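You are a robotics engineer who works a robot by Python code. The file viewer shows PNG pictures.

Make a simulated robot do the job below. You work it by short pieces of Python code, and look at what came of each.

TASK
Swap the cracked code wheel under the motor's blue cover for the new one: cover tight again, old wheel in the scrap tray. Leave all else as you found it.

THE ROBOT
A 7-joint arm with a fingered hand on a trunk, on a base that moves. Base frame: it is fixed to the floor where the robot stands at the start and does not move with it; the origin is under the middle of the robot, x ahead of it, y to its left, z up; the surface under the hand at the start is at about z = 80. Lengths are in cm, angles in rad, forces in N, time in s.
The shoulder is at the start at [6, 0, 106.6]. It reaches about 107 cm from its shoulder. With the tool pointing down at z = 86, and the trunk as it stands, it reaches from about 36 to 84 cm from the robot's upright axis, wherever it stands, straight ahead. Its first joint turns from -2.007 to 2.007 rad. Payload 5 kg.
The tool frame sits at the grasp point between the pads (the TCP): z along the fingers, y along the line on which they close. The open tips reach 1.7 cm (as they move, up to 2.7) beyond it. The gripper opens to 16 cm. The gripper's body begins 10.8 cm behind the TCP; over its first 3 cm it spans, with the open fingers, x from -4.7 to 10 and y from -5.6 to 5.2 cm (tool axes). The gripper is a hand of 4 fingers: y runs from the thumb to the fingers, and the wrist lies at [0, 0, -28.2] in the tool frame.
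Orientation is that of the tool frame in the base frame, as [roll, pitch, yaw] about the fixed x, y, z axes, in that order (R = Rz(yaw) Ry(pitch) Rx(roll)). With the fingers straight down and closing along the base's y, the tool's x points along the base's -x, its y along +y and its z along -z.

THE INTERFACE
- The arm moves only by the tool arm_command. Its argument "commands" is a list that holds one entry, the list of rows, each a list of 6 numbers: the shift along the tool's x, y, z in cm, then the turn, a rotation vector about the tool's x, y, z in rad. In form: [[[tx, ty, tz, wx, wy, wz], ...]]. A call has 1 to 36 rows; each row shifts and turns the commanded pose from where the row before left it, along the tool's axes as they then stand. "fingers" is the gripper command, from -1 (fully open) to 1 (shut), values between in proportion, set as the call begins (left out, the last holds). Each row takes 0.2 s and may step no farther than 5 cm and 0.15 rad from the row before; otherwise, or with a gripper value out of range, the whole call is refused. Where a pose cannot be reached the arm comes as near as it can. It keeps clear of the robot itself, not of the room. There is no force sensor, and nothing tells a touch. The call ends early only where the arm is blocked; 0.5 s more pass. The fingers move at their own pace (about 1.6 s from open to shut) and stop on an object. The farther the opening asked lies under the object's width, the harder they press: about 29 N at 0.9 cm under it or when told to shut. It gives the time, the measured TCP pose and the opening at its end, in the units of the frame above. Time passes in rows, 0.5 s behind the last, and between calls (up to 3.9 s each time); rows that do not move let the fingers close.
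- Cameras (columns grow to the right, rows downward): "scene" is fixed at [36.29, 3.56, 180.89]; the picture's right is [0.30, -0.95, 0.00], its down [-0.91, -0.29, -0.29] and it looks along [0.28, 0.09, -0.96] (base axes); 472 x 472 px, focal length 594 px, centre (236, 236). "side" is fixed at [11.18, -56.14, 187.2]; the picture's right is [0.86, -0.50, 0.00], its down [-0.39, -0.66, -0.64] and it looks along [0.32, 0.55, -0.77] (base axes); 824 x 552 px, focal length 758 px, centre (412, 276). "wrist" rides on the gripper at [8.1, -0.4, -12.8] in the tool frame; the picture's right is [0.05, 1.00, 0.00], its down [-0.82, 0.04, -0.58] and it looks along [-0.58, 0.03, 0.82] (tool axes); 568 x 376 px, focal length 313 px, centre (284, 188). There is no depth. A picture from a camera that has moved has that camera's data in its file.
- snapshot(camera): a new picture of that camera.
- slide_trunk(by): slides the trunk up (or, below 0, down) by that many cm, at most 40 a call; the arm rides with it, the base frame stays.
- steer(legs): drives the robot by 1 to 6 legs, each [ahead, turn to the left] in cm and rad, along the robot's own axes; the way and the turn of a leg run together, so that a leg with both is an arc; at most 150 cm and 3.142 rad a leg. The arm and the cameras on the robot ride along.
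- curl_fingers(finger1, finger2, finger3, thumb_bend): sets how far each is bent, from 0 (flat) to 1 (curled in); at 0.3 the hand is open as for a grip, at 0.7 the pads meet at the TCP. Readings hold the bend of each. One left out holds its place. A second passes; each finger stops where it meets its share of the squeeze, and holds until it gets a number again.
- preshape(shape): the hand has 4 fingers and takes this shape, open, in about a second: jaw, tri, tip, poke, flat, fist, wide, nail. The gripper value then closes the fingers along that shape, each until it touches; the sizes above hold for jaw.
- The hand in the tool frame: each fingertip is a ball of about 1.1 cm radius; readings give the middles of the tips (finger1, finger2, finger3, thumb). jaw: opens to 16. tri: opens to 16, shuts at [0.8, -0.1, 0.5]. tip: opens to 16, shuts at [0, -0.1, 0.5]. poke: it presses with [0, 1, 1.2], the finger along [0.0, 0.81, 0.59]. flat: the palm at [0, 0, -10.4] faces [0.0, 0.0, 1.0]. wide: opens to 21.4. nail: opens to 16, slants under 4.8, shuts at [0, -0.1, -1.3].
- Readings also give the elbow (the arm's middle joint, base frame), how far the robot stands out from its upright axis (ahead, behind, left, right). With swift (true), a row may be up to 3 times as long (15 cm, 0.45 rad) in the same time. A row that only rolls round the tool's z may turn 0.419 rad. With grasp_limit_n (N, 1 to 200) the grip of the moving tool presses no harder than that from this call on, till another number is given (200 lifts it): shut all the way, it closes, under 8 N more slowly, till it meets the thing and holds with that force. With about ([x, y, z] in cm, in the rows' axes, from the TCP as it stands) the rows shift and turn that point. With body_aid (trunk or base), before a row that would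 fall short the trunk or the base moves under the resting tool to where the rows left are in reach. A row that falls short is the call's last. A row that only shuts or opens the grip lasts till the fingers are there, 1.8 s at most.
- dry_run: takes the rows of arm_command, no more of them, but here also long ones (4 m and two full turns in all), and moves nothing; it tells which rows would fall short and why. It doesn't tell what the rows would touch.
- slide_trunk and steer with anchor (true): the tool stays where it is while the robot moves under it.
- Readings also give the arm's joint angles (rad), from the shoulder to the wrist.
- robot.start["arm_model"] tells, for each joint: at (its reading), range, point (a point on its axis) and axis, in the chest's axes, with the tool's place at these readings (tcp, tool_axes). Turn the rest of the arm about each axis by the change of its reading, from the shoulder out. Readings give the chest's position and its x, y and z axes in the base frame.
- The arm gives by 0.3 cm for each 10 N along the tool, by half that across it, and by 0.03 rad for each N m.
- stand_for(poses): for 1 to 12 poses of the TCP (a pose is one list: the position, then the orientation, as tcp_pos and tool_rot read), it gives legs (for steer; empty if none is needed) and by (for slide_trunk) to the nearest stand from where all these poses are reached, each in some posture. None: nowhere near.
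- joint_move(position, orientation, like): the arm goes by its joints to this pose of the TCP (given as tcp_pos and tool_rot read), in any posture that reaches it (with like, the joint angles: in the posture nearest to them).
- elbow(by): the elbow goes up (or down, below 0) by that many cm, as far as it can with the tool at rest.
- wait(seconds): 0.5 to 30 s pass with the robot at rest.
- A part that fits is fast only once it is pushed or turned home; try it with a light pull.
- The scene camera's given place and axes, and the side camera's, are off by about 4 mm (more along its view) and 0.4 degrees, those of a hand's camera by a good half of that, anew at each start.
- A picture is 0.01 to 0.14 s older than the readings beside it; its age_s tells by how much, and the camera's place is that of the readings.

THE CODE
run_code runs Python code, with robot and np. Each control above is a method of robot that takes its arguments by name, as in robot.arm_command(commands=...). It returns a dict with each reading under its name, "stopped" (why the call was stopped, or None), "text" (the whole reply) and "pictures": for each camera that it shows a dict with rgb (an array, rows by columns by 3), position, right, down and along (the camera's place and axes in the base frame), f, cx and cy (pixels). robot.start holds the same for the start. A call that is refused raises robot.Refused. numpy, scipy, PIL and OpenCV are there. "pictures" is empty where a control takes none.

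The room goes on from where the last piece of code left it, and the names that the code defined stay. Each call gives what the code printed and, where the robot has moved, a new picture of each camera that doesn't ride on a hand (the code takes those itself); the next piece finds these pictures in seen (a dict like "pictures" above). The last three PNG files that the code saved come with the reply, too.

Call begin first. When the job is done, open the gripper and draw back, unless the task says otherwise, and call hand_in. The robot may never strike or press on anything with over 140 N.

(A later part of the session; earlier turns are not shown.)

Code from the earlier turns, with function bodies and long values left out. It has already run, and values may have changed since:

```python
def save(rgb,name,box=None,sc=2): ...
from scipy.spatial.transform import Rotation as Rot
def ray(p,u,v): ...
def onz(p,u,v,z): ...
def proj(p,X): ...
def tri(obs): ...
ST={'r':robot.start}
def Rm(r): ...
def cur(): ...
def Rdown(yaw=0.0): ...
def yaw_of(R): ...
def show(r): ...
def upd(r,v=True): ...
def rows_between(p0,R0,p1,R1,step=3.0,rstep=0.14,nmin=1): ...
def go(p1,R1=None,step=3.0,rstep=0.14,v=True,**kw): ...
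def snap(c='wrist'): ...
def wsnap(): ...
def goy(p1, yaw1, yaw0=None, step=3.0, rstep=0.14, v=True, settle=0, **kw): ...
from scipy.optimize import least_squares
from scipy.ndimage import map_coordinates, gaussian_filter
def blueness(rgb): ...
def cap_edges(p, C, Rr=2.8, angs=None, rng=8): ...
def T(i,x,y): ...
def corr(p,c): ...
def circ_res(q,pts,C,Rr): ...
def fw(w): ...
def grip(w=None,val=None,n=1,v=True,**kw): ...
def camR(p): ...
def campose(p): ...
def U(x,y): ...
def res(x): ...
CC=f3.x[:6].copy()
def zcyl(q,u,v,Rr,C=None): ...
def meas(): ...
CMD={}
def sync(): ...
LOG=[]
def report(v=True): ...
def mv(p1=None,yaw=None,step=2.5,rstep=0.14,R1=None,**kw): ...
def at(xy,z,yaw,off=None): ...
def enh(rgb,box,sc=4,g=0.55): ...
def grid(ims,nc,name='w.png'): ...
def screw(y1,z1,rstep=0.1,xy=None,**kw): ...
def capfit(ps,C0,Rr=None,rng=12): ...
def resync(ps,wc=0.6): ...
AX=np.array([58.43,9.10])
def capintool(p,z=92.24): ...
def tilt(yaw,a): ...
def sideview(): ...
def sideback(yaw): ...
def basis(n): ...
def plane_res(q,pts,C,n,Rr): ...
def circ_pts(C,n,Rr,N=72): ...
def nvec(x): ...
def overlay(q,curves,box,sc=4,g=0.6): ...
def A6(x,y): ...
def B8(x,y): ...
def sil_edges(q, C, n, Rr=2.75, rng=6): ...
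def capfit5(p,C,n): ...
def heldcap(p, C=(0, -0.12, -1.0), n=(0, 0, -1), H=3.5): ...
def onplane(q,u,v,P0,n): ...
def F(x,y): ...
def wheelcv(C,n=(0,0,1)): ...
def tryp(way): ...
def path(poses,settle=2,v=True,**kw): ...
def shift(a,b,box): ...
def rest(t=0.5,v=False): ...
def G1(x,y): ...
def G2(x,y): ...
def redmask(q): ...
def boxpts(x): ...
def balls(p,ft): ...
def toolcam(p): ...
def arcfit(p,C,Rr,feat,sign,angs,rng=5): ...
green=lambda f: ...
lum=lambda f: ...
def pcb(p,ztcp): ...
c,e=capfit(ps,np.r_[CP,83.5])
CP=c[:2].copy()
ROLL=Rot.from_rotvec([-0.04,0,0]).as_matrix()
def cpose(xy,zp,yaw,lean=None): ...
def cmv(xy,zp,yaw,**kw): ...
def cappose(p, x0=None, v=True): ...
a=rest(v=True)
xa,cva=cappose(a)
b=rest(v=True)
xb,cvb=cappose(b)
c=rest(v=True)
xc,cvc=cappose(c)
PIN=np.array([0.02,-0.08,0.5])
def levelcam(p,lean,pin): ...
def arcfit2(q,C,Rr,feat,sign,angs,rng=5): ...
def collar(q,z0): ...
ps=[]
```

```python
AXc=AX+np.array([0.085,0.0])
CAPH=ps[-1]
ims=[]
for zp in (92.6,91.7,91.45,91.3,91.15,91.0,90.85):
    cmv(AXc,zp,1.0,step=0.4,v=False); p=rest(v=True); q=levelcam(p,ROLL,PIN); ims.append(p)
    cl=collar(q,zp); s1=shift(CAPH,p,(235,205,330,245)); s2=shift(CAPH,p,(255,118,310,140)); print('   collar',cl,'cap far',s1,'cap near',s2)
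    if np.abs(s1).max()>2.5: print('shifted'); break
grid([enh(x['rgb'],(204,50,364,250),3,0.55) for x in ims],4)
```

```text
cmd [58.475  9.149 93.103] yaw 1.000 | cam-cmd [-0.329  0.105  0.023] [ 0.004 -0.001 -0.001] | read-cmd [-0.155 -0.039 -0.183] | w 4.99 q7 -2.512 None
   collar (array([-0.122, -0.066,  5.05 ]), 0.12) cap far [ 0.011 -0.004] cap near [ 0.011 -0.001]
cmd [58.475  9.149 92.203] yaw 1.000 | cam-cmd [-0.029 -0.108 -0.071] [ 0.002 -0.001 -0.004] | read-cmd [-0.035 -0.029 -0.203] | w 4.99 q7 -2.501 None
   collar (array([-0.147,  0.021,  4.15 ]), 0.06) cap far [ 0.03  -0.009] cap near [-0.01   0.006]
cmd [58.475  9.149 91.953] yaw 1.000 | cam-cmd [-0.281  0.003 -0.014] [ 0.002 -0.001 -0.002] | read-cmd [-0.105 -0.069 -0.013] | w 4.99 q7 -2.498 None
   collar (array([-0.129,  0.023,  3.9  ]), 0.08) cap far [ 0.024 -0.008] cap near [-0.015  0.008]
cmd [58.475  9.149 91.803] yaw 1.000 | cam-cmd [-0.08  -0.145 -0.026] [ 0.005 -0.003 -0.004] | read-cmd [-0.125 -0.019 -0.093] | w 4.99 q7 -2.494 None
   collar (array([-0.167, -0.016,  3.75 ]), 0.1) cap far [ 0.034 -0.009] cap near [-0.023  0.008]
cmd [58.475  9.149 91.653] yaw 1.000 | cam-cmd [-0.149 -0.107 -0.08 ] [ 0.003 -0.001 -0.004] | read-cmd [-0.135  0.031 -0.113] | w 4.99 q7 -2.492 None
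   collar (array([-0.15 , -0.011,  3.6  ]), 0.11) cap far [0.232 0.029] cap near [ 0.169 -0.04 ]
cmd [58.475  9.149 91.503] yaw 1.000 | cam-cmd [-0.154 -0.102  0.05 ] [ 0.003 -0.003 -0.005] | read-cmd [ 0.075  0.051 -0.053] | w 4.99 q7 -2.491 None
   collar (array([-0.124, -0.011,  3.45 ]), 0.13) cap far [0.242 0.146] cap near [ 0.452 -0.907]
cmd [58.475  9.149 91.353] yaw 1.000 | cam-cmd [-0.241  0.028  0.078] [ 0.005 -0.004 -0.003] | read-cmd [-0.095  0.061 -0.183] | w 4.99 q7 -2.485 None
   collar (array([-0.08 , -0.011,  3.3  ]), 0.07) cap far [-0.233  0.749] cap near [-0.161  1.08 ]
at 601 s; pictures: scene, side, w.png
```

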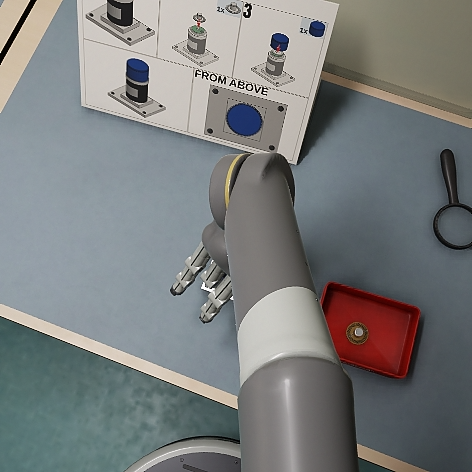

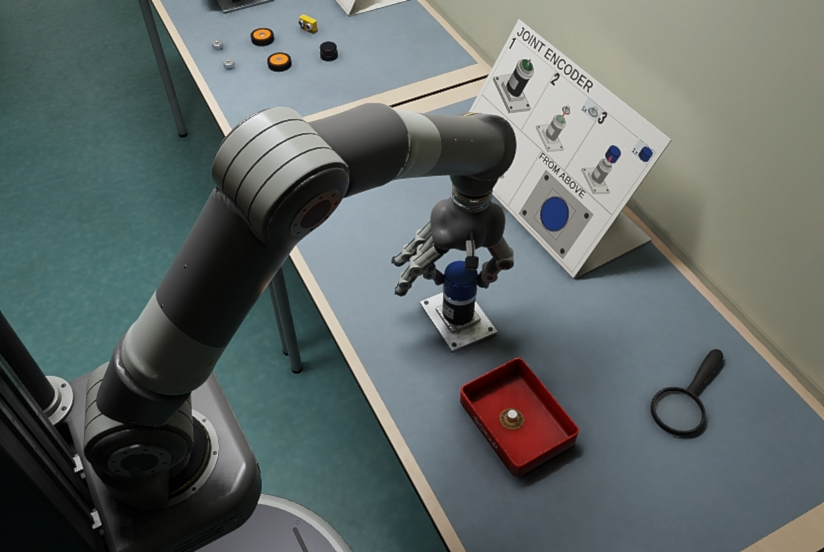

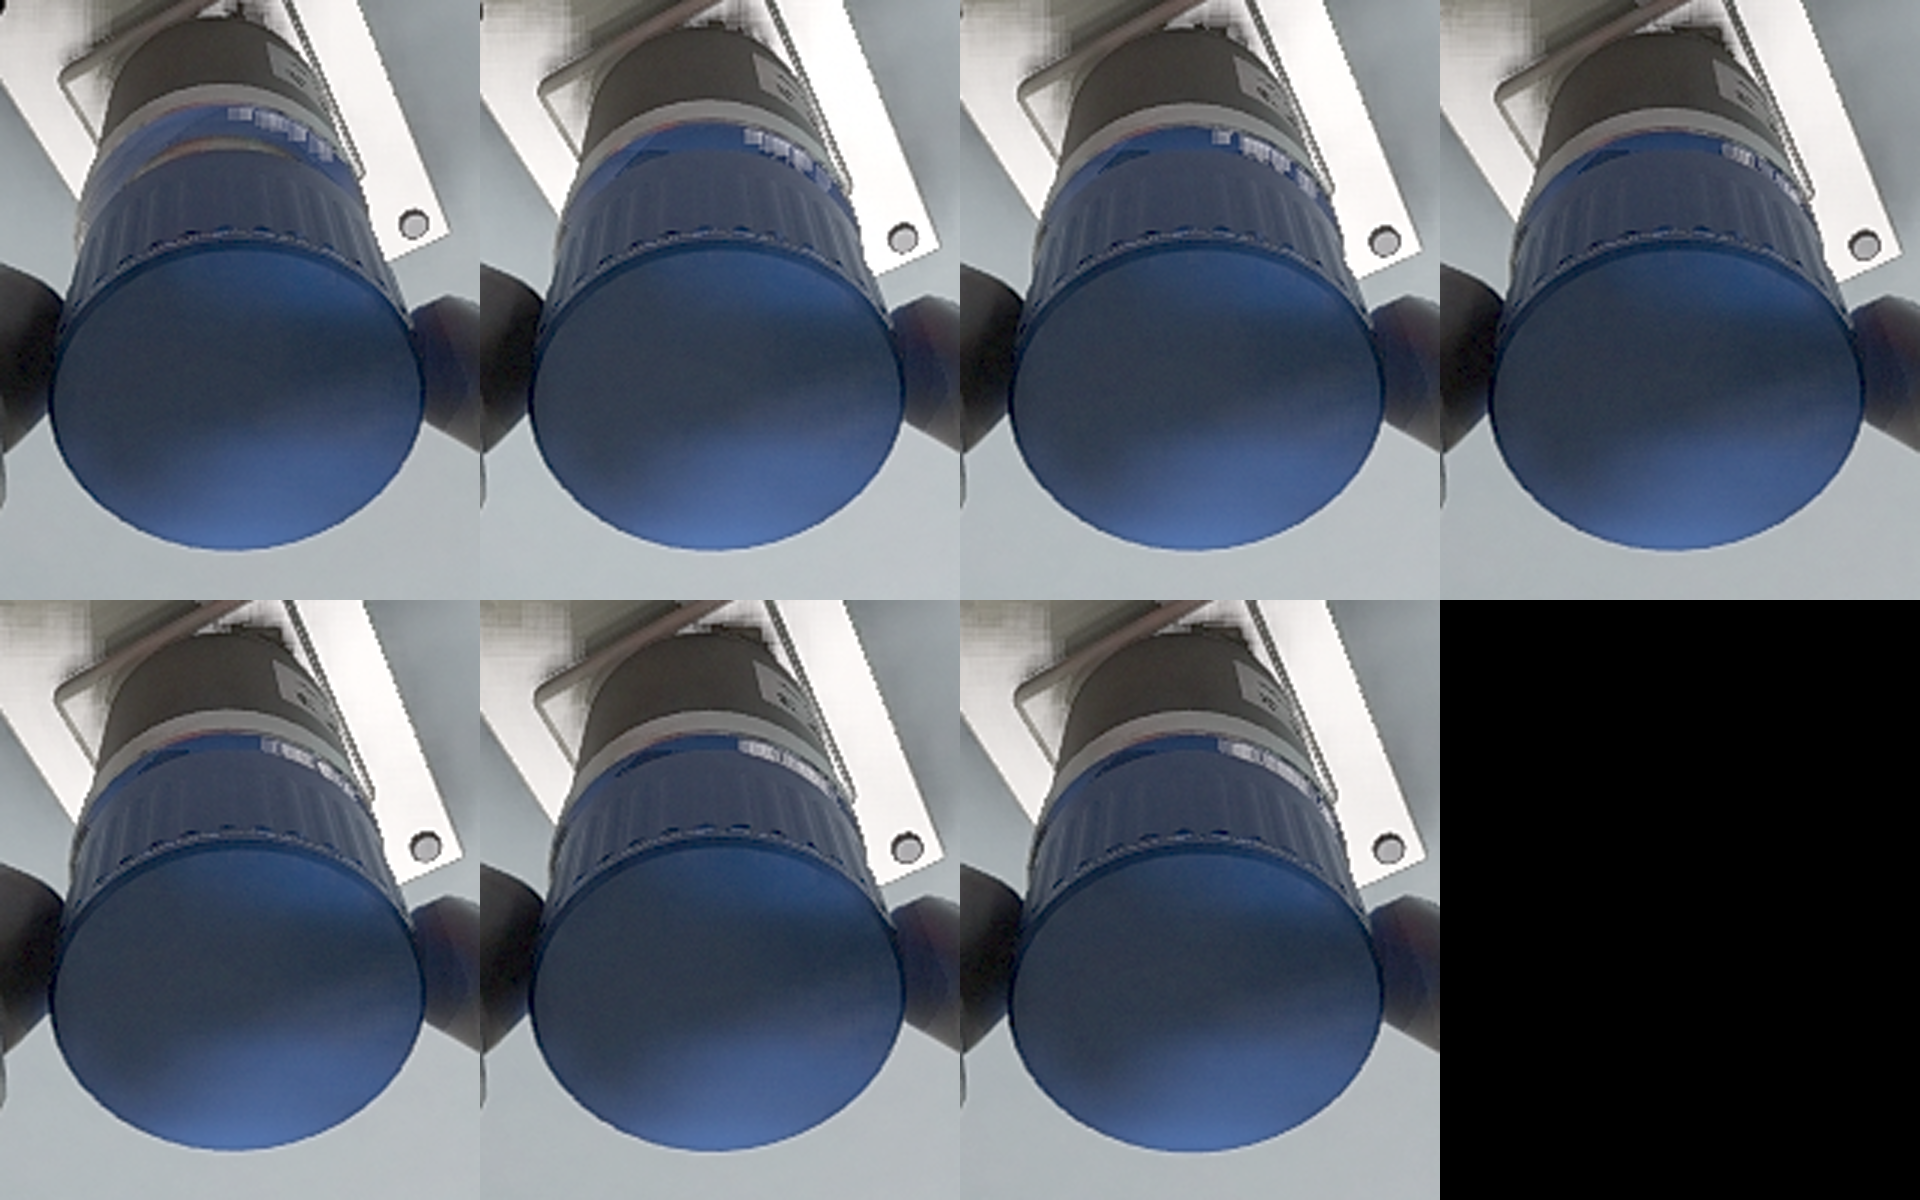

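```python
def cscrew(y1,z1,rstep=0.1,**kw):
    y0=CMD['yaw']; z0=(CMD['p']+CMD['R']@PIN)[2]; n=int(max(1,np.ceil(abs(y1-y0)/rstep)))
    poses=[cpose(AXc,z0+(z1-z0)*i/n,y0+(y1-y0)*i/n) for i in range(1,n+1)]
    CMD['yaw']=y1; ST['yaw']=y1
    return path(poses,**kw)
grip(val=1,n=2,grasp_limit_n=14)
ims=[]
for y in (0.6,0.0,-0.8,-1.6):
    p=cscrew(y,90.85-0.028*(1-y)); print('    ',ST['r']['fingertips'][1::2],collar(levelcam(p,ROLL,PIN),90.85-0.028*(1-y))); ims.append(p)
grid([enh(x['rgb'],(204,50,364,250),3,0.55) for x in ims],4)
```

```text
t 601.5 pos [58.39, 9.21, 91.17] yaw 0.997 zax [-0.03   0.024 -0.999] w 4.87 stop None
   q [0.302, 0.508, 0.586, 1.772, -0.604, 1.15, -2.487] bend [0.27, 0.58, 0.16, 0.57] 
   tips [[3.0, 9.49, 0.39], [0.01, 3.37, 0.64], [-3.06, 10.65, 0.02], [0.04, -3.78, 0.38]]
cmd [58.498  9.161 91.342] yaw 0.600 | cam-cmd [-0.05  -0.012  0.065] [0.006 0.001 0.003] | read-cmd [-0.088  0.039 -0.192] | w 4.87 q7 -2.131 None
     [[0.01, 3.37, 0.64], [-0.01, -3.69, 0.42]] (array([-0.091,  0.024,  3.289]), 0.07)
cmd [58.535  9.16  91.325] yaw 0.000 | cam-cmd [-0.098  0.065 -0.063] [ 0.006 -0.002  0.003] | read-cmd [-0.005 -0.05   0.055] | w 4.87 q7 -1.578 None
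     [[0.01, 3.37, 0.64], [-0.01, -3.69, 0.42]] (array([-0.069,  0.023,  3.272]), 0.12)
cmd [58.572  9.127 91.302] yaw -0.800 | cam-cmd [-0.035  0.104 -0.048] [ 0.002 -0.004  0.003] | read-cmd [-0.022 -0.017  0.058] | w 4.87 q7 -0.808 None
     [[0.01, 3.37, 0.64], [-0.01, -3.69, 0.42]] (array([-0.064,  0.035,  3.25 ]), 0.08)
cmd [58.574  9.078 91.28 ] yaw -1.600 | cam-cmd [-0.037  0.055  0.026] [ 0.007  0.    -0.002] | read-cmd [0.006 0.012 0.07 ] | w 4.87 q7 -0.037 None
     [[0.01, 3.37, 0.64], [-0.01, -3.69, 0.42]] (array([-0.079,  0.02 ,  3.227]), 0.06)
at 609 s; pictures: scene, side, w.png
```

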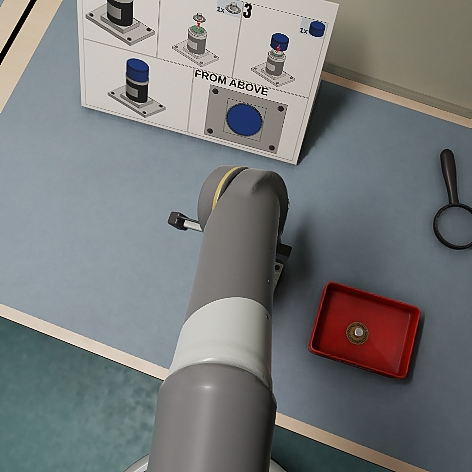

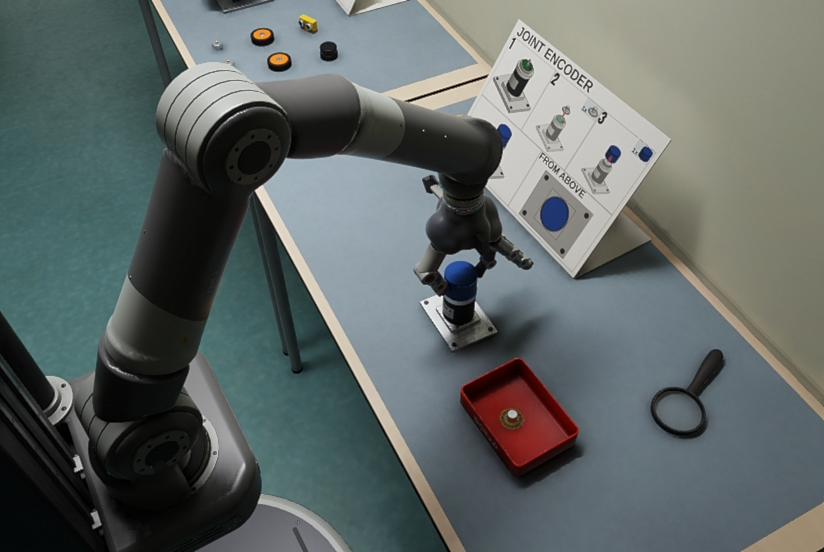

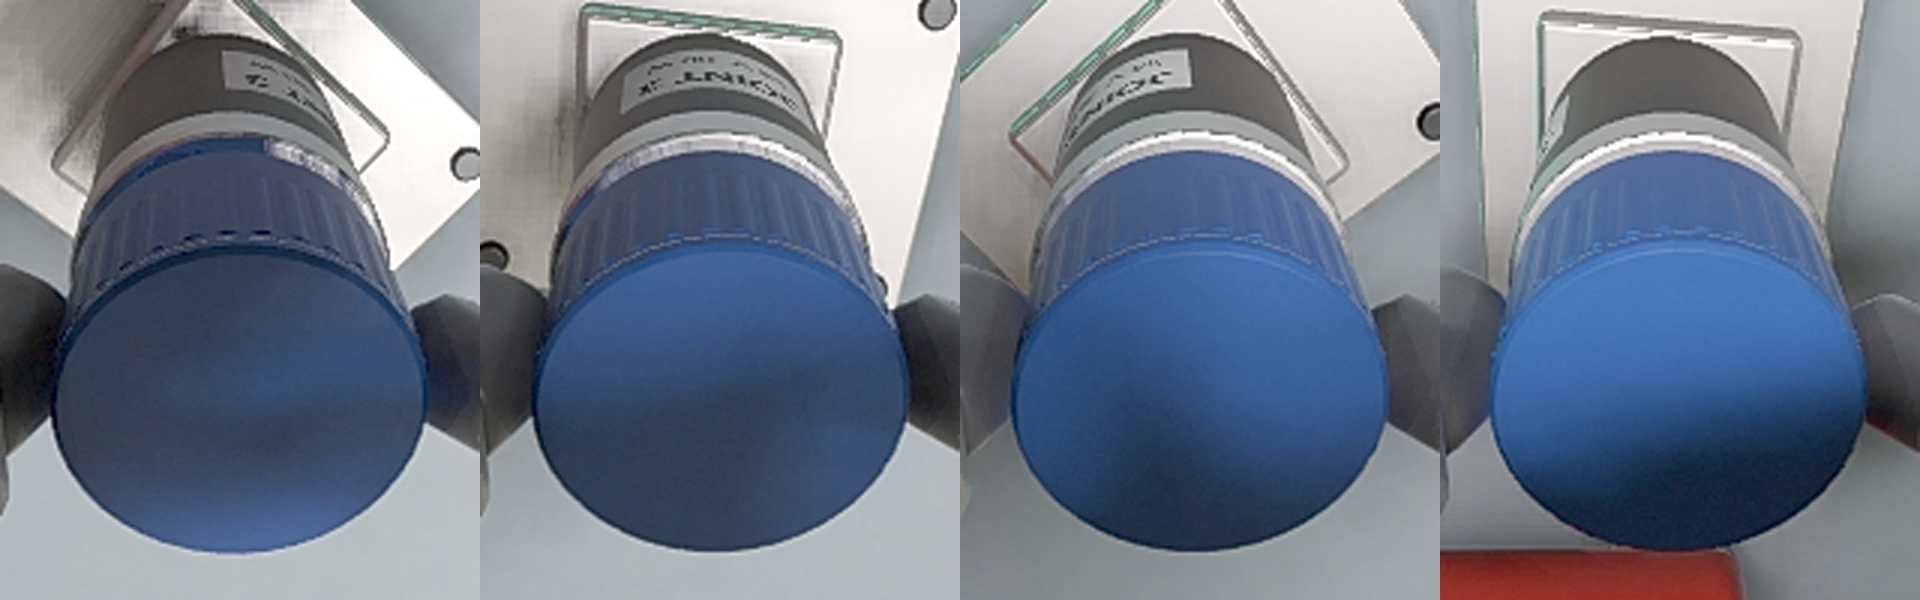

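```python
ims=[]
for y in (-2.6,-3.6,-4.6):
    zp=90.85-0.028*(1-y); p=cscrew(y,zp); print('    ',ST['r']['fingertips'][1::2],collar(levelcam(p,ROLL,PIN),zp)); ims.append(p)
a=rest()
cscrew(-4.6,zp+0.4,v=False); b=rest(v=True)
print('motor',shift(a,b,(255,70,315,92)),'cap',shift(a,b,(235,205,330,245)))
cscrew(-4.6,zp+0.1,v=False)
grid([enh(x['rgb'],(204,50,364,250),3,0.55) for x in ims+[b]],4)
```

```text
cmd [58.529  9.038 91.252] yaw -2.600 | cam-cmd [-0.07  -0.079  0.155] [ 0.008 -0.001 -0.001] | read-cmd [0.111 0.042 0.048] | w 4.87 q7 0.897 None
     [[0.01, 3.37, 0.64], [-0.03, -3.88, 0.44]] (array([-0.067, -0.01 ,  3.199]), 0.09)
cmd [58.471  9.055 91.224] yaw -3.600 | cam-cmd [-0.129  0.014 -0.047] [ 0.007 -0.001  0.002] | read-cmd [-0.031 -0.085 -0.034] | w 4.87 q7 1.775 None
     [[0.01, 3.37, 0.64], [-0.03, -3.88, 0.44]] (array([-0.048, -0.002,  3.171]), 0.1)
cmd [58.453  9.113 91.196] yaw -4.600 | cam-cmd [-0.22   0.035  0.112] [ 0.007  0.001 -0.   ] | read-cmd [-0.053 -0.103 -0.006] | w 4.87 q7 2.632 None
     [[0.01, 3.37, 0.64], [-0.03, -3.88, 0.44]] (array([-0.06 , -0.033,  3.143]), 0.12)
cmd [58.453  9.113 91.596] yaw -4.600 | cam-cmd [-0.141 -0.094 -0.236] [ 0.004  0.003 -0.003] | read-cmd [-0.103  0.047 -0.446] | w 4.86 q7 2.634 None
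motor [-1.119 -0.701] cap [-0.917 -1.265]
at 619 s; pictures: scene, side, w.png
```

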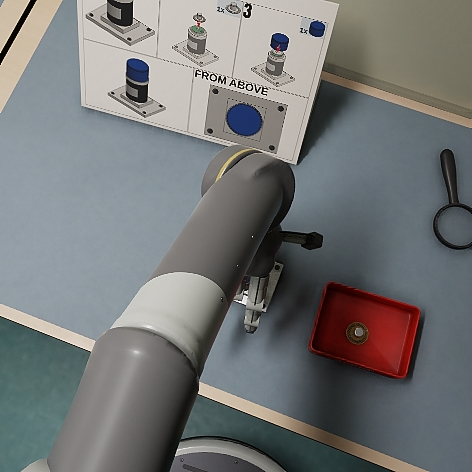

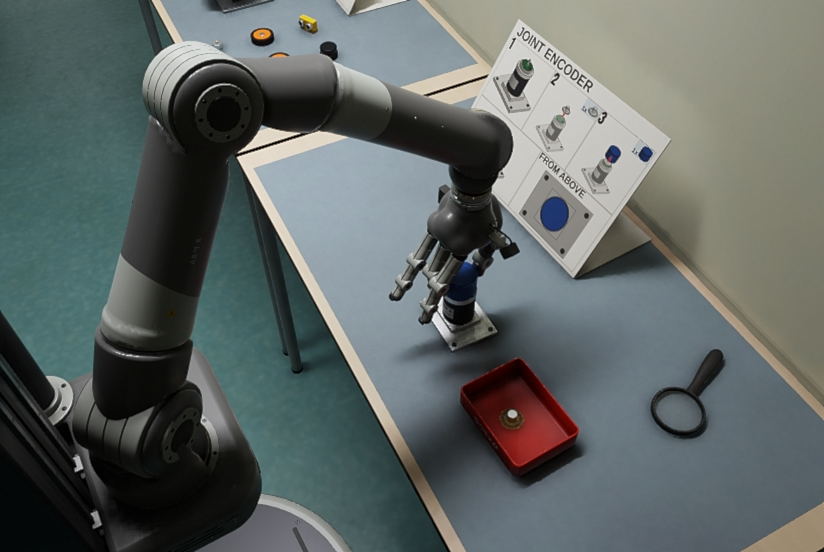

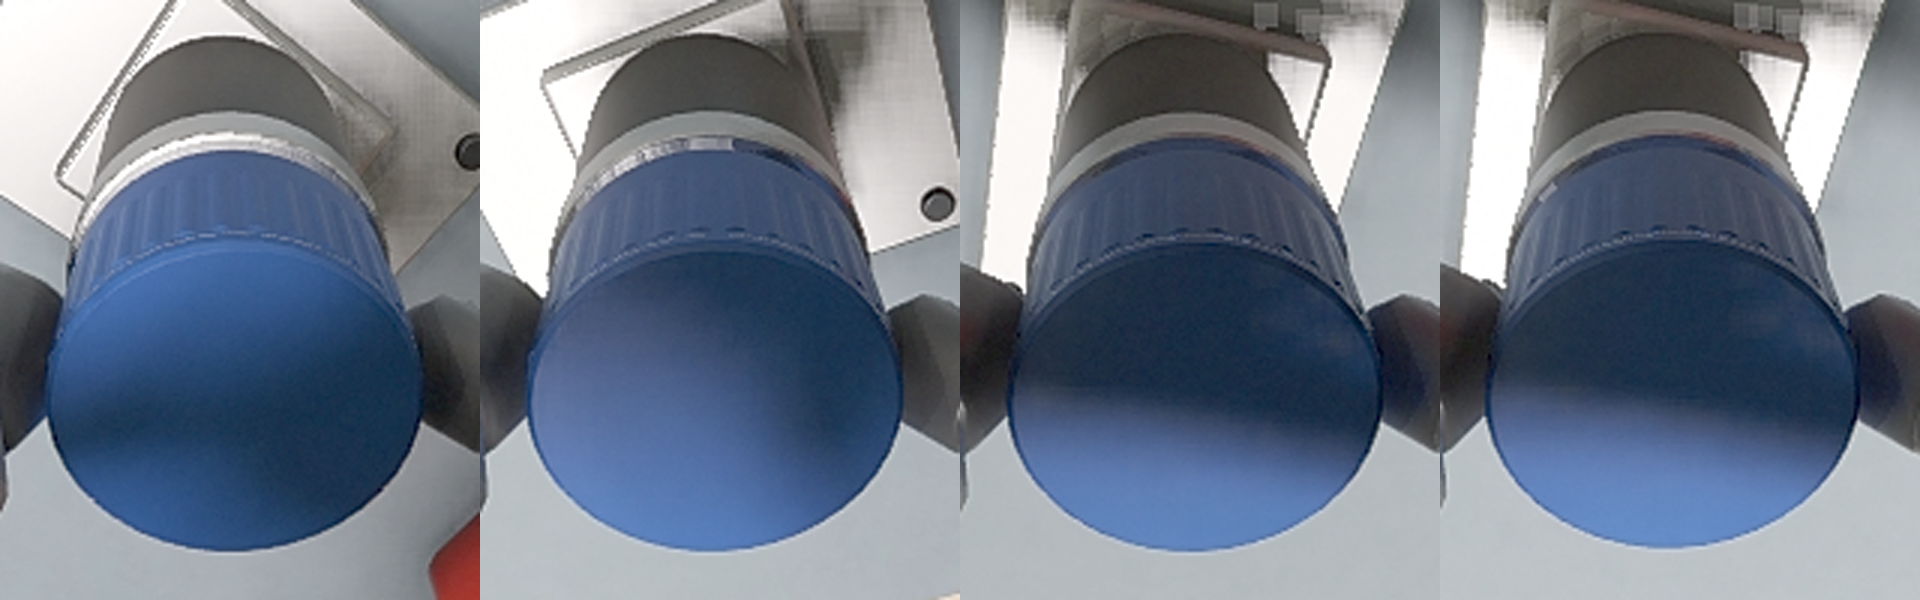

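```python
grip(8.5,n=4,v=False)
OFF=np.array([0,-0.1,0])
ps=[mv(at(AX,95,-4.6),-4.6,step=1.5)]
upd(robot.preshape(shape='jaw'),False); grip(8.5,n=2,v=False,grasp_limit_n=20)
for y in (-2.8,-1.0,1.0): ps.append(mv(at(AX,95,y),y))
print(capfit(ps[1:],np.r_[AX,92.4]))
resync(ps)
AX=np.array([58.44,9.10])
def sweep(ztop,ys,lim):
    p=screw(1.0,ztop-1.0) if abs(CMD['p'][2]-ztop+1)<1 else mv(at(AX,ztop-1.0,1.0),1.0,step=1)
    grip(6.4,n=2,v=False,grasp_limit_n=lim); grip(val=1,n=5,v=False,grasp_limit_n=lim)
    ims=[report()]
    for y in ys:
        p=screw(y,ztop-1.03-0.028*(1-y),rstep=0.1); ims.append(p)
    print('    ',ST['r']['fingertips'])
    return ims
ims=sweep(92.4,(0.25,-1.0,-2.25,-3.5,-4.6),20)
grid([enh(x['rgb'],(204,50,364,250),3,0.55) for x in ims],3)
```

```text
cmd [58.331  9.089 95.   ] yaw -4.600 | cam-cmd [-0.124 -0.061  0.044] [0.006 0.003 0.002] | read-cmd [-0.081 -0.029 -0.05 ] | w 8.47 q7 2.648 None
cmd [58.463  9.006 95.   ] yaw -2.800 | cam-cmd [-0.094 -0.089  0.134] [0.004 0.003 0.006] | read-cmd [-0.043 -0.136  0.03 ] | w 8.5 q7 0.988 None
cmd [58.514  9.154 95.   ] yaw -1.000 | cam-cmd [-0.151 -0.008  0.061] [-0.001  0.001  0.004] | read-cmd [-0.034 -0.024  0.13 ] | w 8.5 q7 -0.684 None
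cmd [58.346  9.154 95.   ] yaw 1.000 | cam-cmd [-0.15  -0.035  0.011] [0.001 0.002 0.005] | read-cmd [-0.026  0.006  0.04 ] | w 8.5 q7 -2.559 None
(array([58.452,  9.163, 92.37 ]), np.float64(0.24401474082880018))
resync [-0.096 -0.047  0.053] [ 0.001 -0.002 -0.004]
cmd [58.356  9.154 91.4  ] yaw 1.000 | cam-cmd [-0.074  0.014  0.022] [0.    0.003 0.001] | read-cmd [ 0.014 -0.024 -0.07 ] | w 8.5 q7 -2.503 None
cmd [58.356  9.154 91.4  ] yaw 1.000 | cam-cmd [-0.099  0.063  0.045] [0.001 0.003 0.002] | read-cmd [-0.006  0.026 -0.06 ] | w 4.35 q7 -2.505 None
cmd [58.415  9.197 91.349] yaw 0.250 | cam-cmd [-0.048 -0.022  0.016] [ 0.006  0.    -0.003] | read-cmd [-0.055  0.013 -0.009] | w 3.84 q7 -1.81 None
cmd [58.524  9.154 91.314] yaw -1.000 | cam-cmd [0.002 0.16  0.03 ] [ 0.001 -0.001 -0.007] | read-cmd [0.146 0.136 0.046] | w 3.82 q7 -0.649 None
cmd [58.518  9.037 91.279] yaw -2.250 | cam-cmd [0.024 0.138 0.132] [-0.     0.002 -0.002] | read-cmd [ 0.132  0.153 -0.049] | w 3.82 q7 0.492 None
cmd [58.405  9.006 91.244] yaw -3.500 | cam-cmd [ 0.095 -0.091  0.129] [-0.001  0.    -0.005] | read-cmd [0.175 0.014 0.056] | w 3.82 q7 1.62 None
cmd [58.341  9.089 91.213] yaw -4.600 | cam-cmd [-0.006 -0.041  0.063] [ 0.     0.    -0.005] | read-cmd [ 0.249 -0.059  0.057] | w 3.79 q7 2.58 None
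     [[3.0, 1.52, 0.53], [-0.1, 3.35, 0.56], [-2.96, 1.82, 0.59], [-0.03, -3.81, 0.41]]
at 654 s; pictures: scene, side, w.png
```

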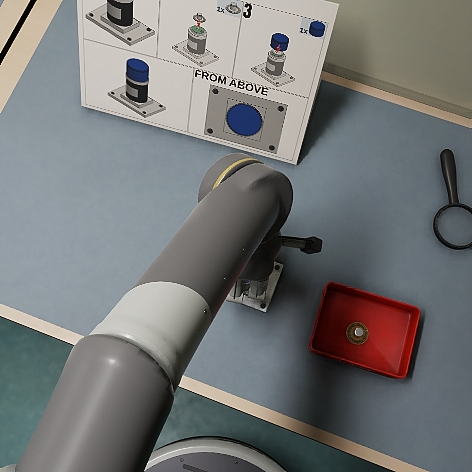

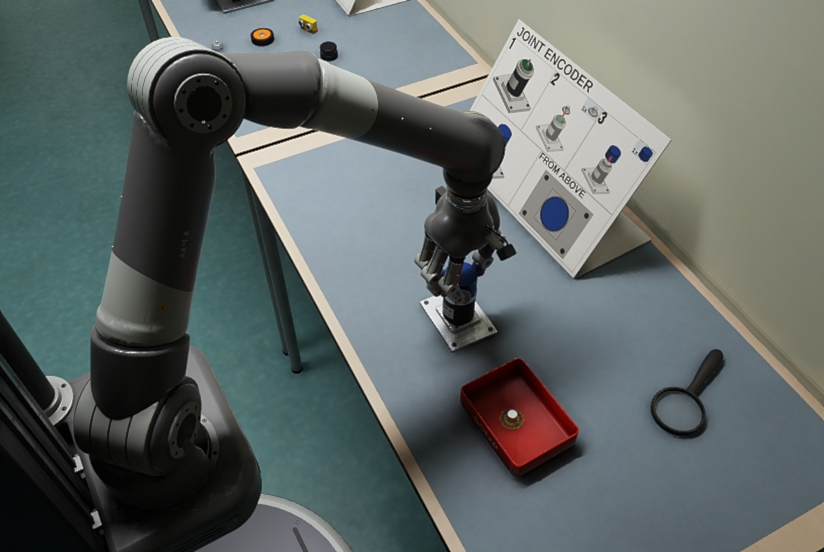

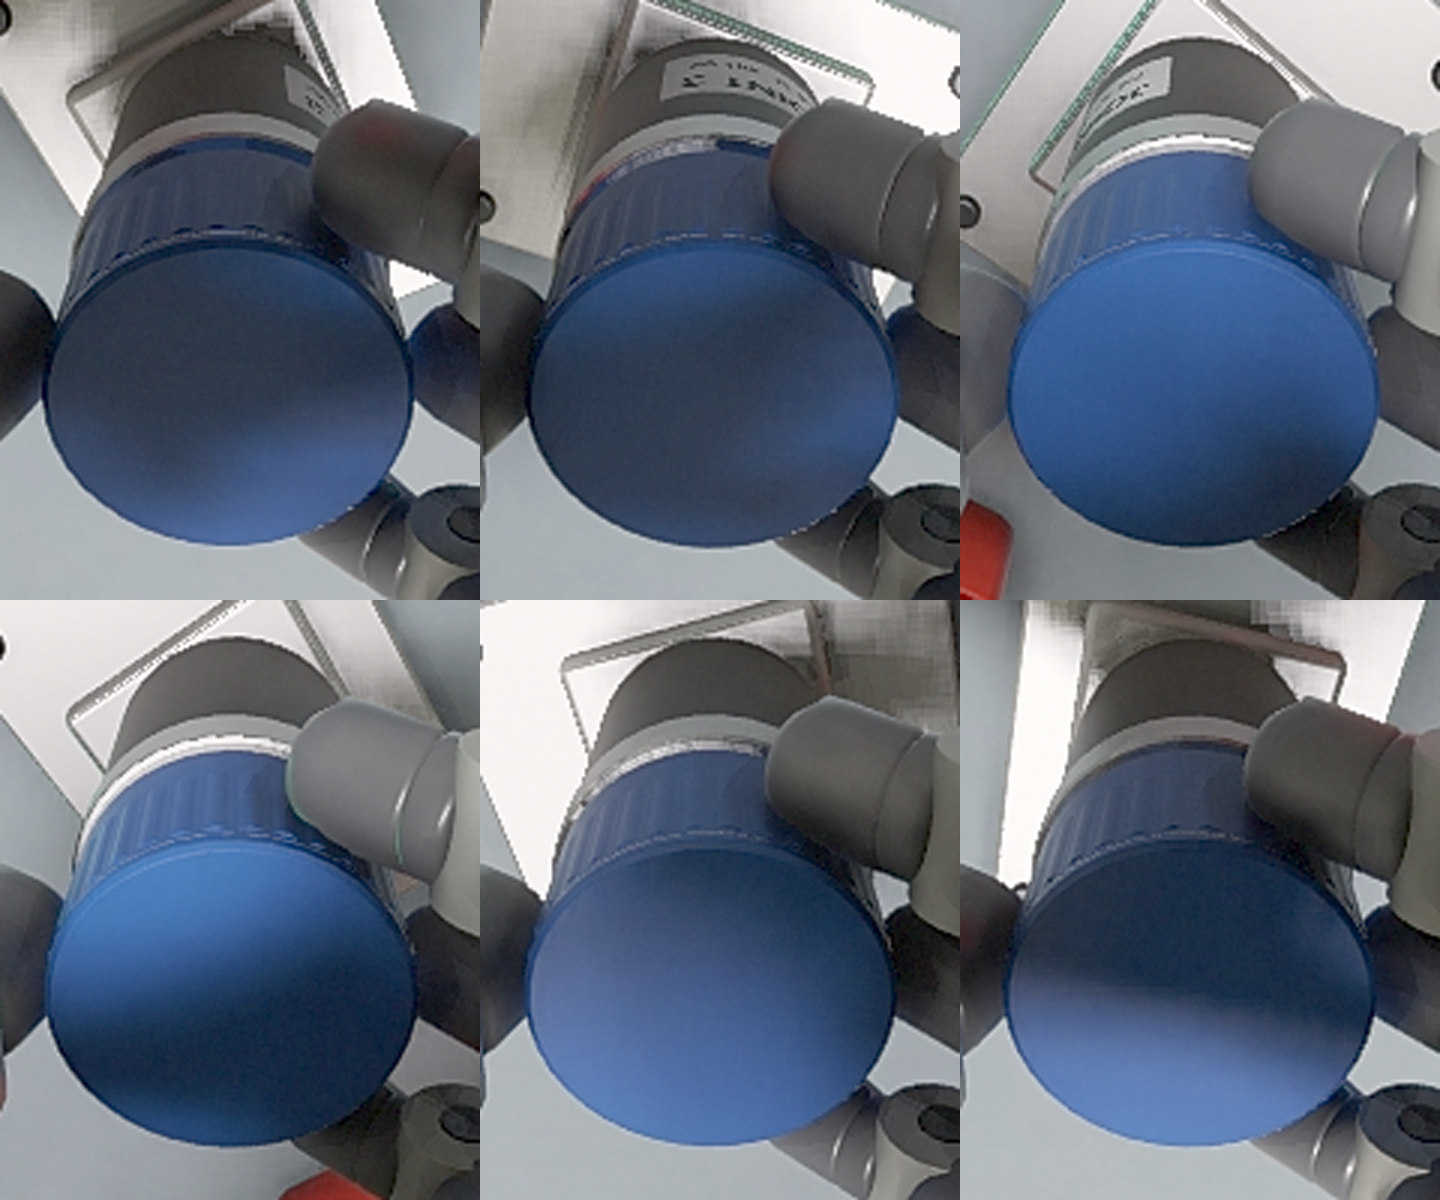

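```python
grip(8.5,n=4,v=False)
screw(1.0,91.25,rstep=0.14,v=False)
def yawlag(p): 
    return (Rot.from_matrix(campose(p)[1]@p['cmd'][1].T).as_rotvec()[2]+Rot.from_matrix(p['R']@p['cmd'][1].T).as_rotvec()[2])/2
screw(1.0,91.22)
grip(6.4,n=2,v=False,grasp_limit_n=20); grip(val=1,n=5,v=False,grasp_limit_n=20)
ims=[report()]
for y in (0.25,-1.0,-1.75,-2.5,-3.25,-4.0,-4.6):
    p=screw(y,91.2-0.028*(1-y),rstep=0.1); ims.append(p); print('    lag %.4f'%yawlag(p))
    if yawlag(p)>0.015: break
grid([enh(x['rgb'],(204,50,364,250),3,0.55) for x in ims],4)
```

```text
cmd [58.356  9.154 91.22 ] yaw 1.000 | cam-cmd [-0.028 -0.014  0.085] [-0.003  0.002 -0.005] | read-cmd [-0.056  0.046  0.06 ] | w 8.57 q7 -2.485 None
cmd [58.356  9.154 91.22 ] yaw 1.000 | cam-cmd [-0.053  0.009  0.085] [-0.003  0.002 -0.006] | read-cmd [-0.076  0.076  0.06 ] | w 4.12 q7 -2.485 None
cmd [58.415  9.197 91.179] yaw 0.250 | cam-cmd [-0.026  0.014  0.147] [ 0.006  0.002 -0.006] | read-cmd [-0.005  0.053  0.011] | w 3.81 q7 -1.803 None
    lag -0.0054
cmd [58.524  9.154 91.144] yaw -1.000 | cam-cmd [-0.028  0.073  0.107] [ 0.006 -0.001 -0.007] | read-cmd [0.026 0.126 0.036] | w 3.81 q7 -0.648 None
    lag -0.0073
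cmd [58.538  9.082 91.123] yaw -1.750 | cam-cmd [0.208 0.132 0.188] [ 0.005 -0.003 -0.007] | read-cmd [ 0.112  0.078 -0.023] | w 3.81 q7 0.038 None
    lag -0.0052
cmd [58.5    9.02  91.102] yaw -2.500 | cam-cmd [-0.004  0.011  0.142] [ 0.003  0.003 -0.009] | read-cmd [0.11  0.    0.058] | w 3.81 q7 0.721 None
    lag -0.0090
cmd [58.429  9.001 91.081] yaw -3.250 | cam-cmd [ 0.136 -0.087  0.037] [-0.001  0.003 -0.007] | read-cmd [0.211 0.079 0.139] | w 3.82 q7 1.4 None
    lag -0.0051
cmd [58.364  9.035 91.06 ] yaw -4.000 | cam-cmd [-0.038 -0.178  0.111] [ 0.001  0.001 -0.004] | read-cmd [0.106 0.025 0.15 ] | w 3.81 q7 2.065 None
    lag -0.0044
cmd [58.341  9.089 91.043] yaw -4.600 | cam-cmd [-0.167 -0.02   0.293] [0.002 0.007 0.   ] | read-cmd [ 0.079 -0.109  0.127] | w 3.82 q7 2.58 None
    lag 0.0003
at 685 s; pictures: scene, side, w.png
```

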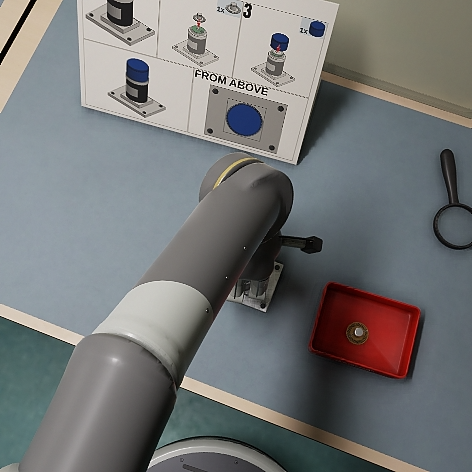

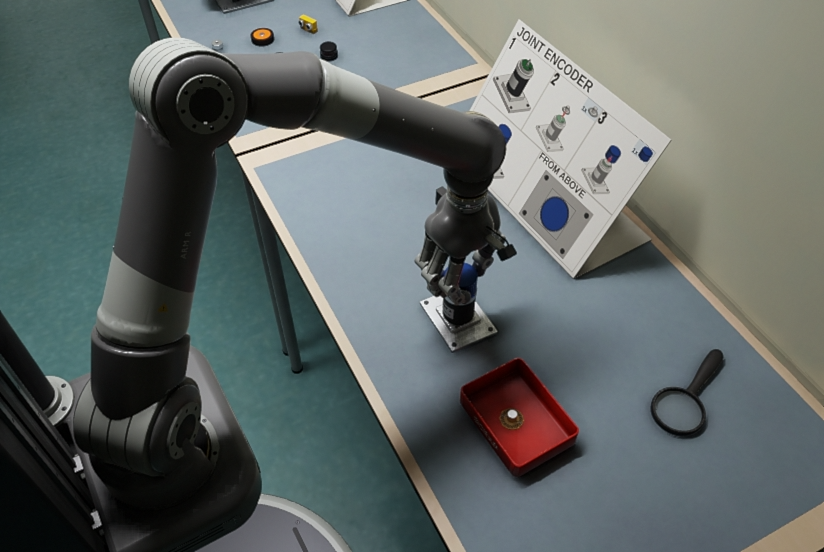

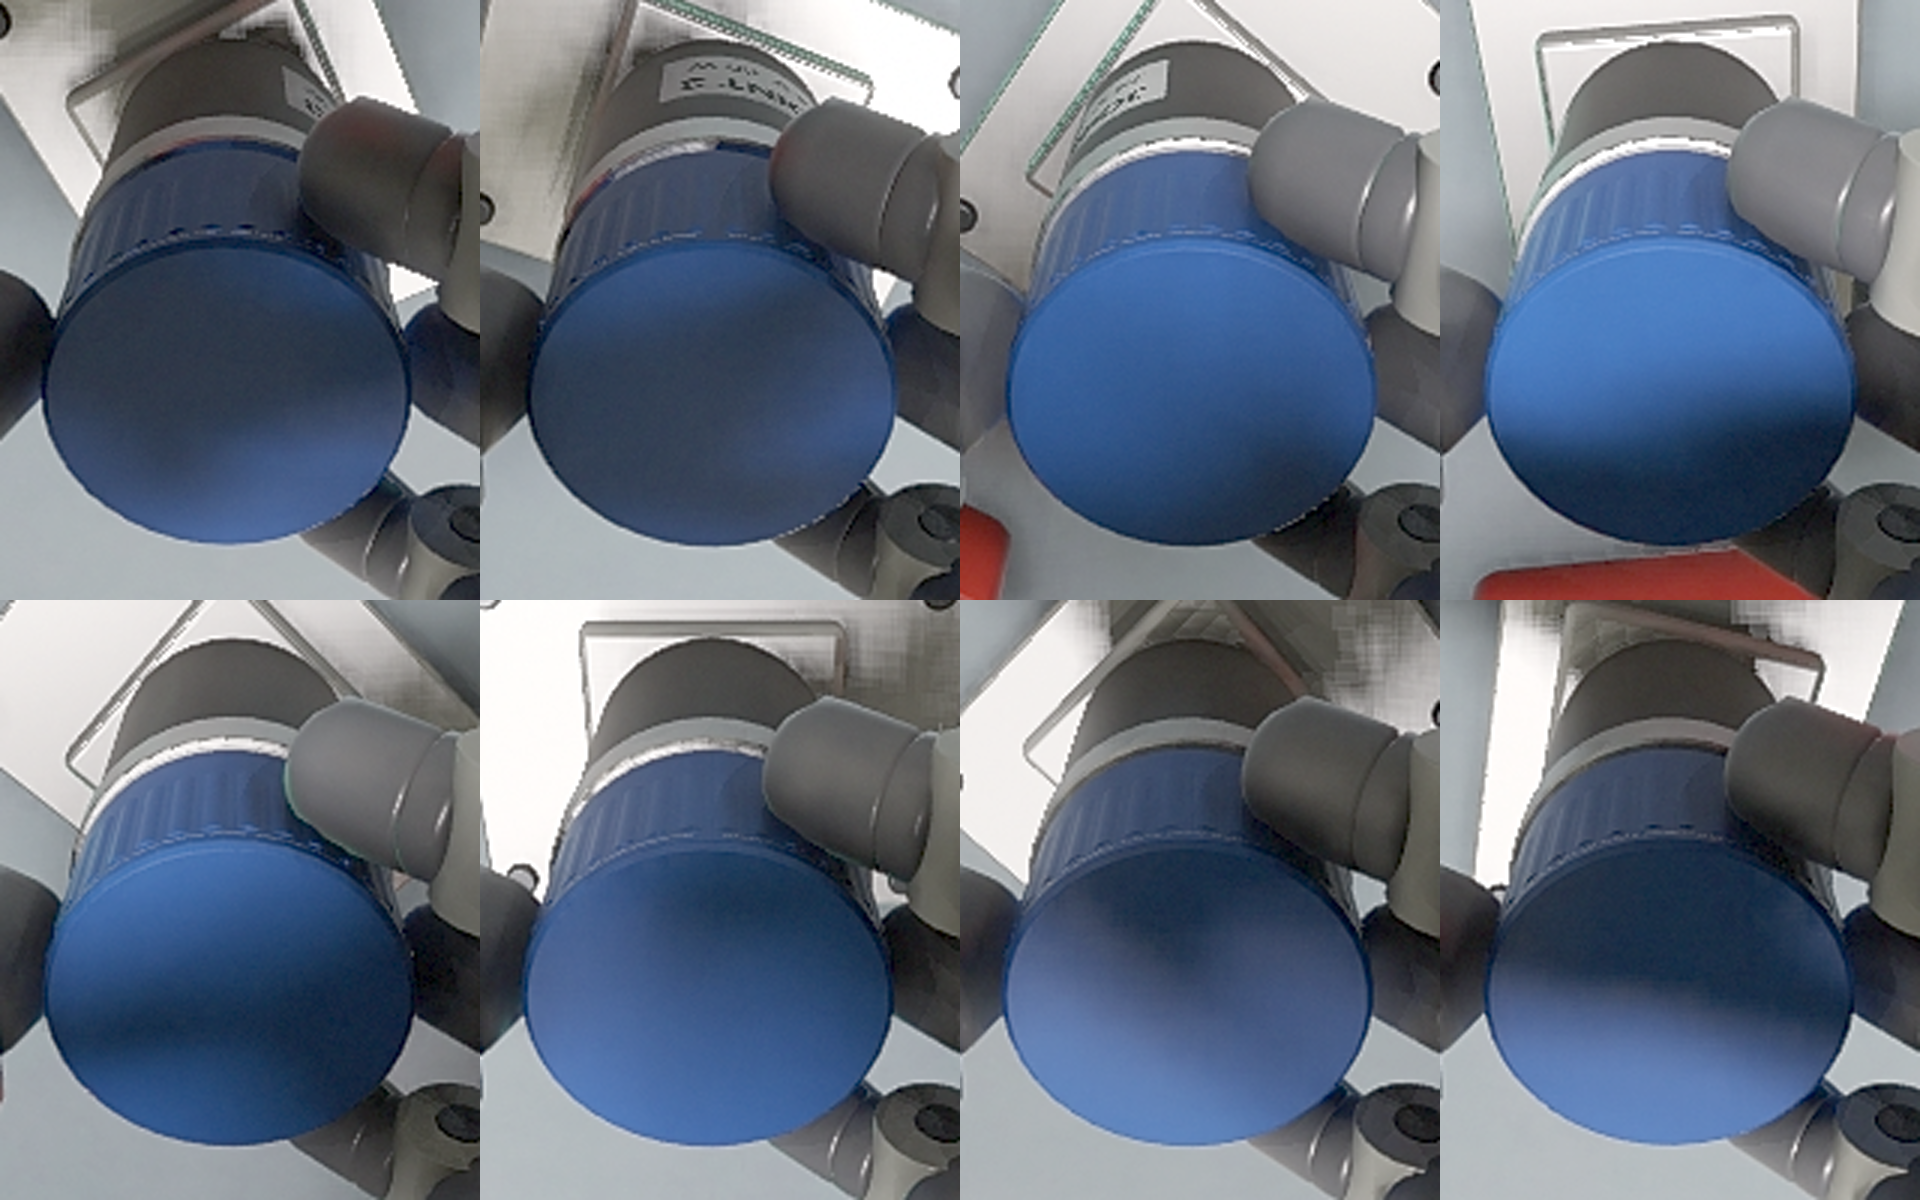

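```python
grip(8.5,n=4,v=False)
screw(1.0,91.1,rstep=0.14,v=False)
screw(1.0,91.08)
grip(6.4,n=2,v=False,grasp_limit_n=200); grip(val=1,n=5,grasp_limit_n=200)
def ribs(p):
    q=toolcam(p); an=np.linspace(0.05,0.05+0.1745*6,120,endpoint=False)*-1+0.2
    g=np.log(p['rgb'].astype(float).sum(-1)+10); rows=[]
    for z in np.linspace(-0.75,1.2,14):
        uv=proj(q,np.c_[2.75*np.cos(an),-0.1+2.75*np.sin(an),np.full_like(an,z)]); rows.append(map_coordinates(g,[uv[:,1]-0.5,uv[:,0]-0.5],order=1))
    s_=np.mean(rows,0); s_=s_-gaussian_filter(s_,12); c=np.sum(s_*np.exp(-1j*36*an)*np.hanning(120))
    return np.angle(c)/36,abs(c)
ims=[rest()]; print(ribs(ims[0]))
y=1.0
for k in range(24):
    y-=0.13
    p=screw(y,91.08-0.028*min(1-y,2.0),rstep=0.07,v=False); ims.append(p); lag=yawlag(p)
    print('turn %.2f lag %.4f rib %.3f amp %.2f'%(1-y,lag,*ribs(p)),ST['r']['fingertips'][1::2],ST['r']['gripper_width'])
    if lag>0.012: break
grid([enh(x['rgb'],(214,90,334,170),4,0.5) for x in ims[-8:]],4)
```

```text
cmd [58.356  9.154 91.08 ] yaw 1.000 | cam-cmd [-0.05  -0.097  0.242] [ 0.002  0.003 -0.006] | read-cmd [ 0.044 -0.034  0.17 ] | w 8.54 q7 -2.485 None
t 700.6 pos [58.39, 9.14, 91.25] yaw 0.992 zax [-0.002  0.001 -1.   ] w 4.03 stop None
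   q [0.213, 0.468, 0.482, 1.798, -0.557, 1.103, -2.484] bend [0.66, 0.58, 0.65, 0.57] 
   tips [[3.0, 1.74, 0.63], [0.12, 3.49, 0.72], [-3.03, 2.09, 0.59], [-0.02, -3.9, 0.41]]
(np.float64(-0.014380952548785766), np.float64(2.1057077446448806))
turn 0.13 lag 0.0016 rib -0.012 amp 2.10 [[0.07, 3.43, 0.63], [-0.02, -3.66, 0.4]] 3.87
turn 0.26 lag -0.0014 rib -0.015 amp 2.06 [[0.07, 3.43, 0.63], [-0.02, -3.66, 0.4]] 3.85
turn 0.39 lag 0.0009 rib -0.013 amp 2.14 [[0.07, 3.43, 0.63], [-0.02, -3.66, 0.4]] 3.85
turn 0.52 lag -0.0036 rib -0.014 amp 1.87 [[0.07, 3.43, 0.63], [-0.02, -3.66, 0.4]] 3.86
turn 0.65 lag 0.0013 rib -0.022 amp 1.62 [[0.07, 3.43, 0.63], [-0.02, -3.66, 0.4]] 3.86
turn 0.78 lag 0.0006 rib -0.027 amp 1.33 [[0.07, 3.43, 0.63], [-0.02, -3.66, 0.4]] 3.83
turn 0.91 lag 0.0012 rib -0.029 amp 1.04 [[0.07, 3.43, 0.63], [-0.02, -3.66, 0.4]] 3.81
turn 1.04 lag -0.0045 rib -0.042 amp 0.78 [[0.07, 3.43, 0.63], [-0.02, -3.66, 0.4]] 3.81
turn 1.17 lag -0.0002 rib -0.055 amp 0.59 [[0.07, 3.43, 0.63], [-0.02, -3.66, 0.4]] 3.8
turn 1.30 lag 0.0027 rib -0.062 amp 0.55 [[0.07, 3.43, 0.63], [-0.02, -3.66, 0.4]] 3.8
turn 1.43 lag -0.0049 rib -0.056 amp 0.49 [[0.07, 3.43, 0.63], [-0.02, -3.66, 0.4]] 3.8
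turn 1.56 lag -0.0029 rib -0.047 amp 0.43 [[0.07, 3.43, 0.63], [-0.02, -3.66, 0.4]] 3.8
turn 1.69 lag 0.0027 rib -0.034 amp 0.60 [[0.07, 3.43, 0.63], [-0.02, -3.66, 0.4]] 3.8
turn 1.82 lag 0.0057 rib -0.034 amp 0.65 [[0.07, 3.43, 0.63], [-0.02, -3.66, 0.4]] 3.8
turn 1.95 lag 0.0105 rib -0.024 amp 0.70 [[0.07, 3.43, 0.63], [-0.02, -3.66, 0.4]] 3.8
turn 2.08 lag 0.0132 rib -0.023 amp 0.69 [[0.07, 3.43, 0.63], [-0.02, -3.66, 0.4]] 3.8
at 716 s; pictures: scene, side, w.png
```

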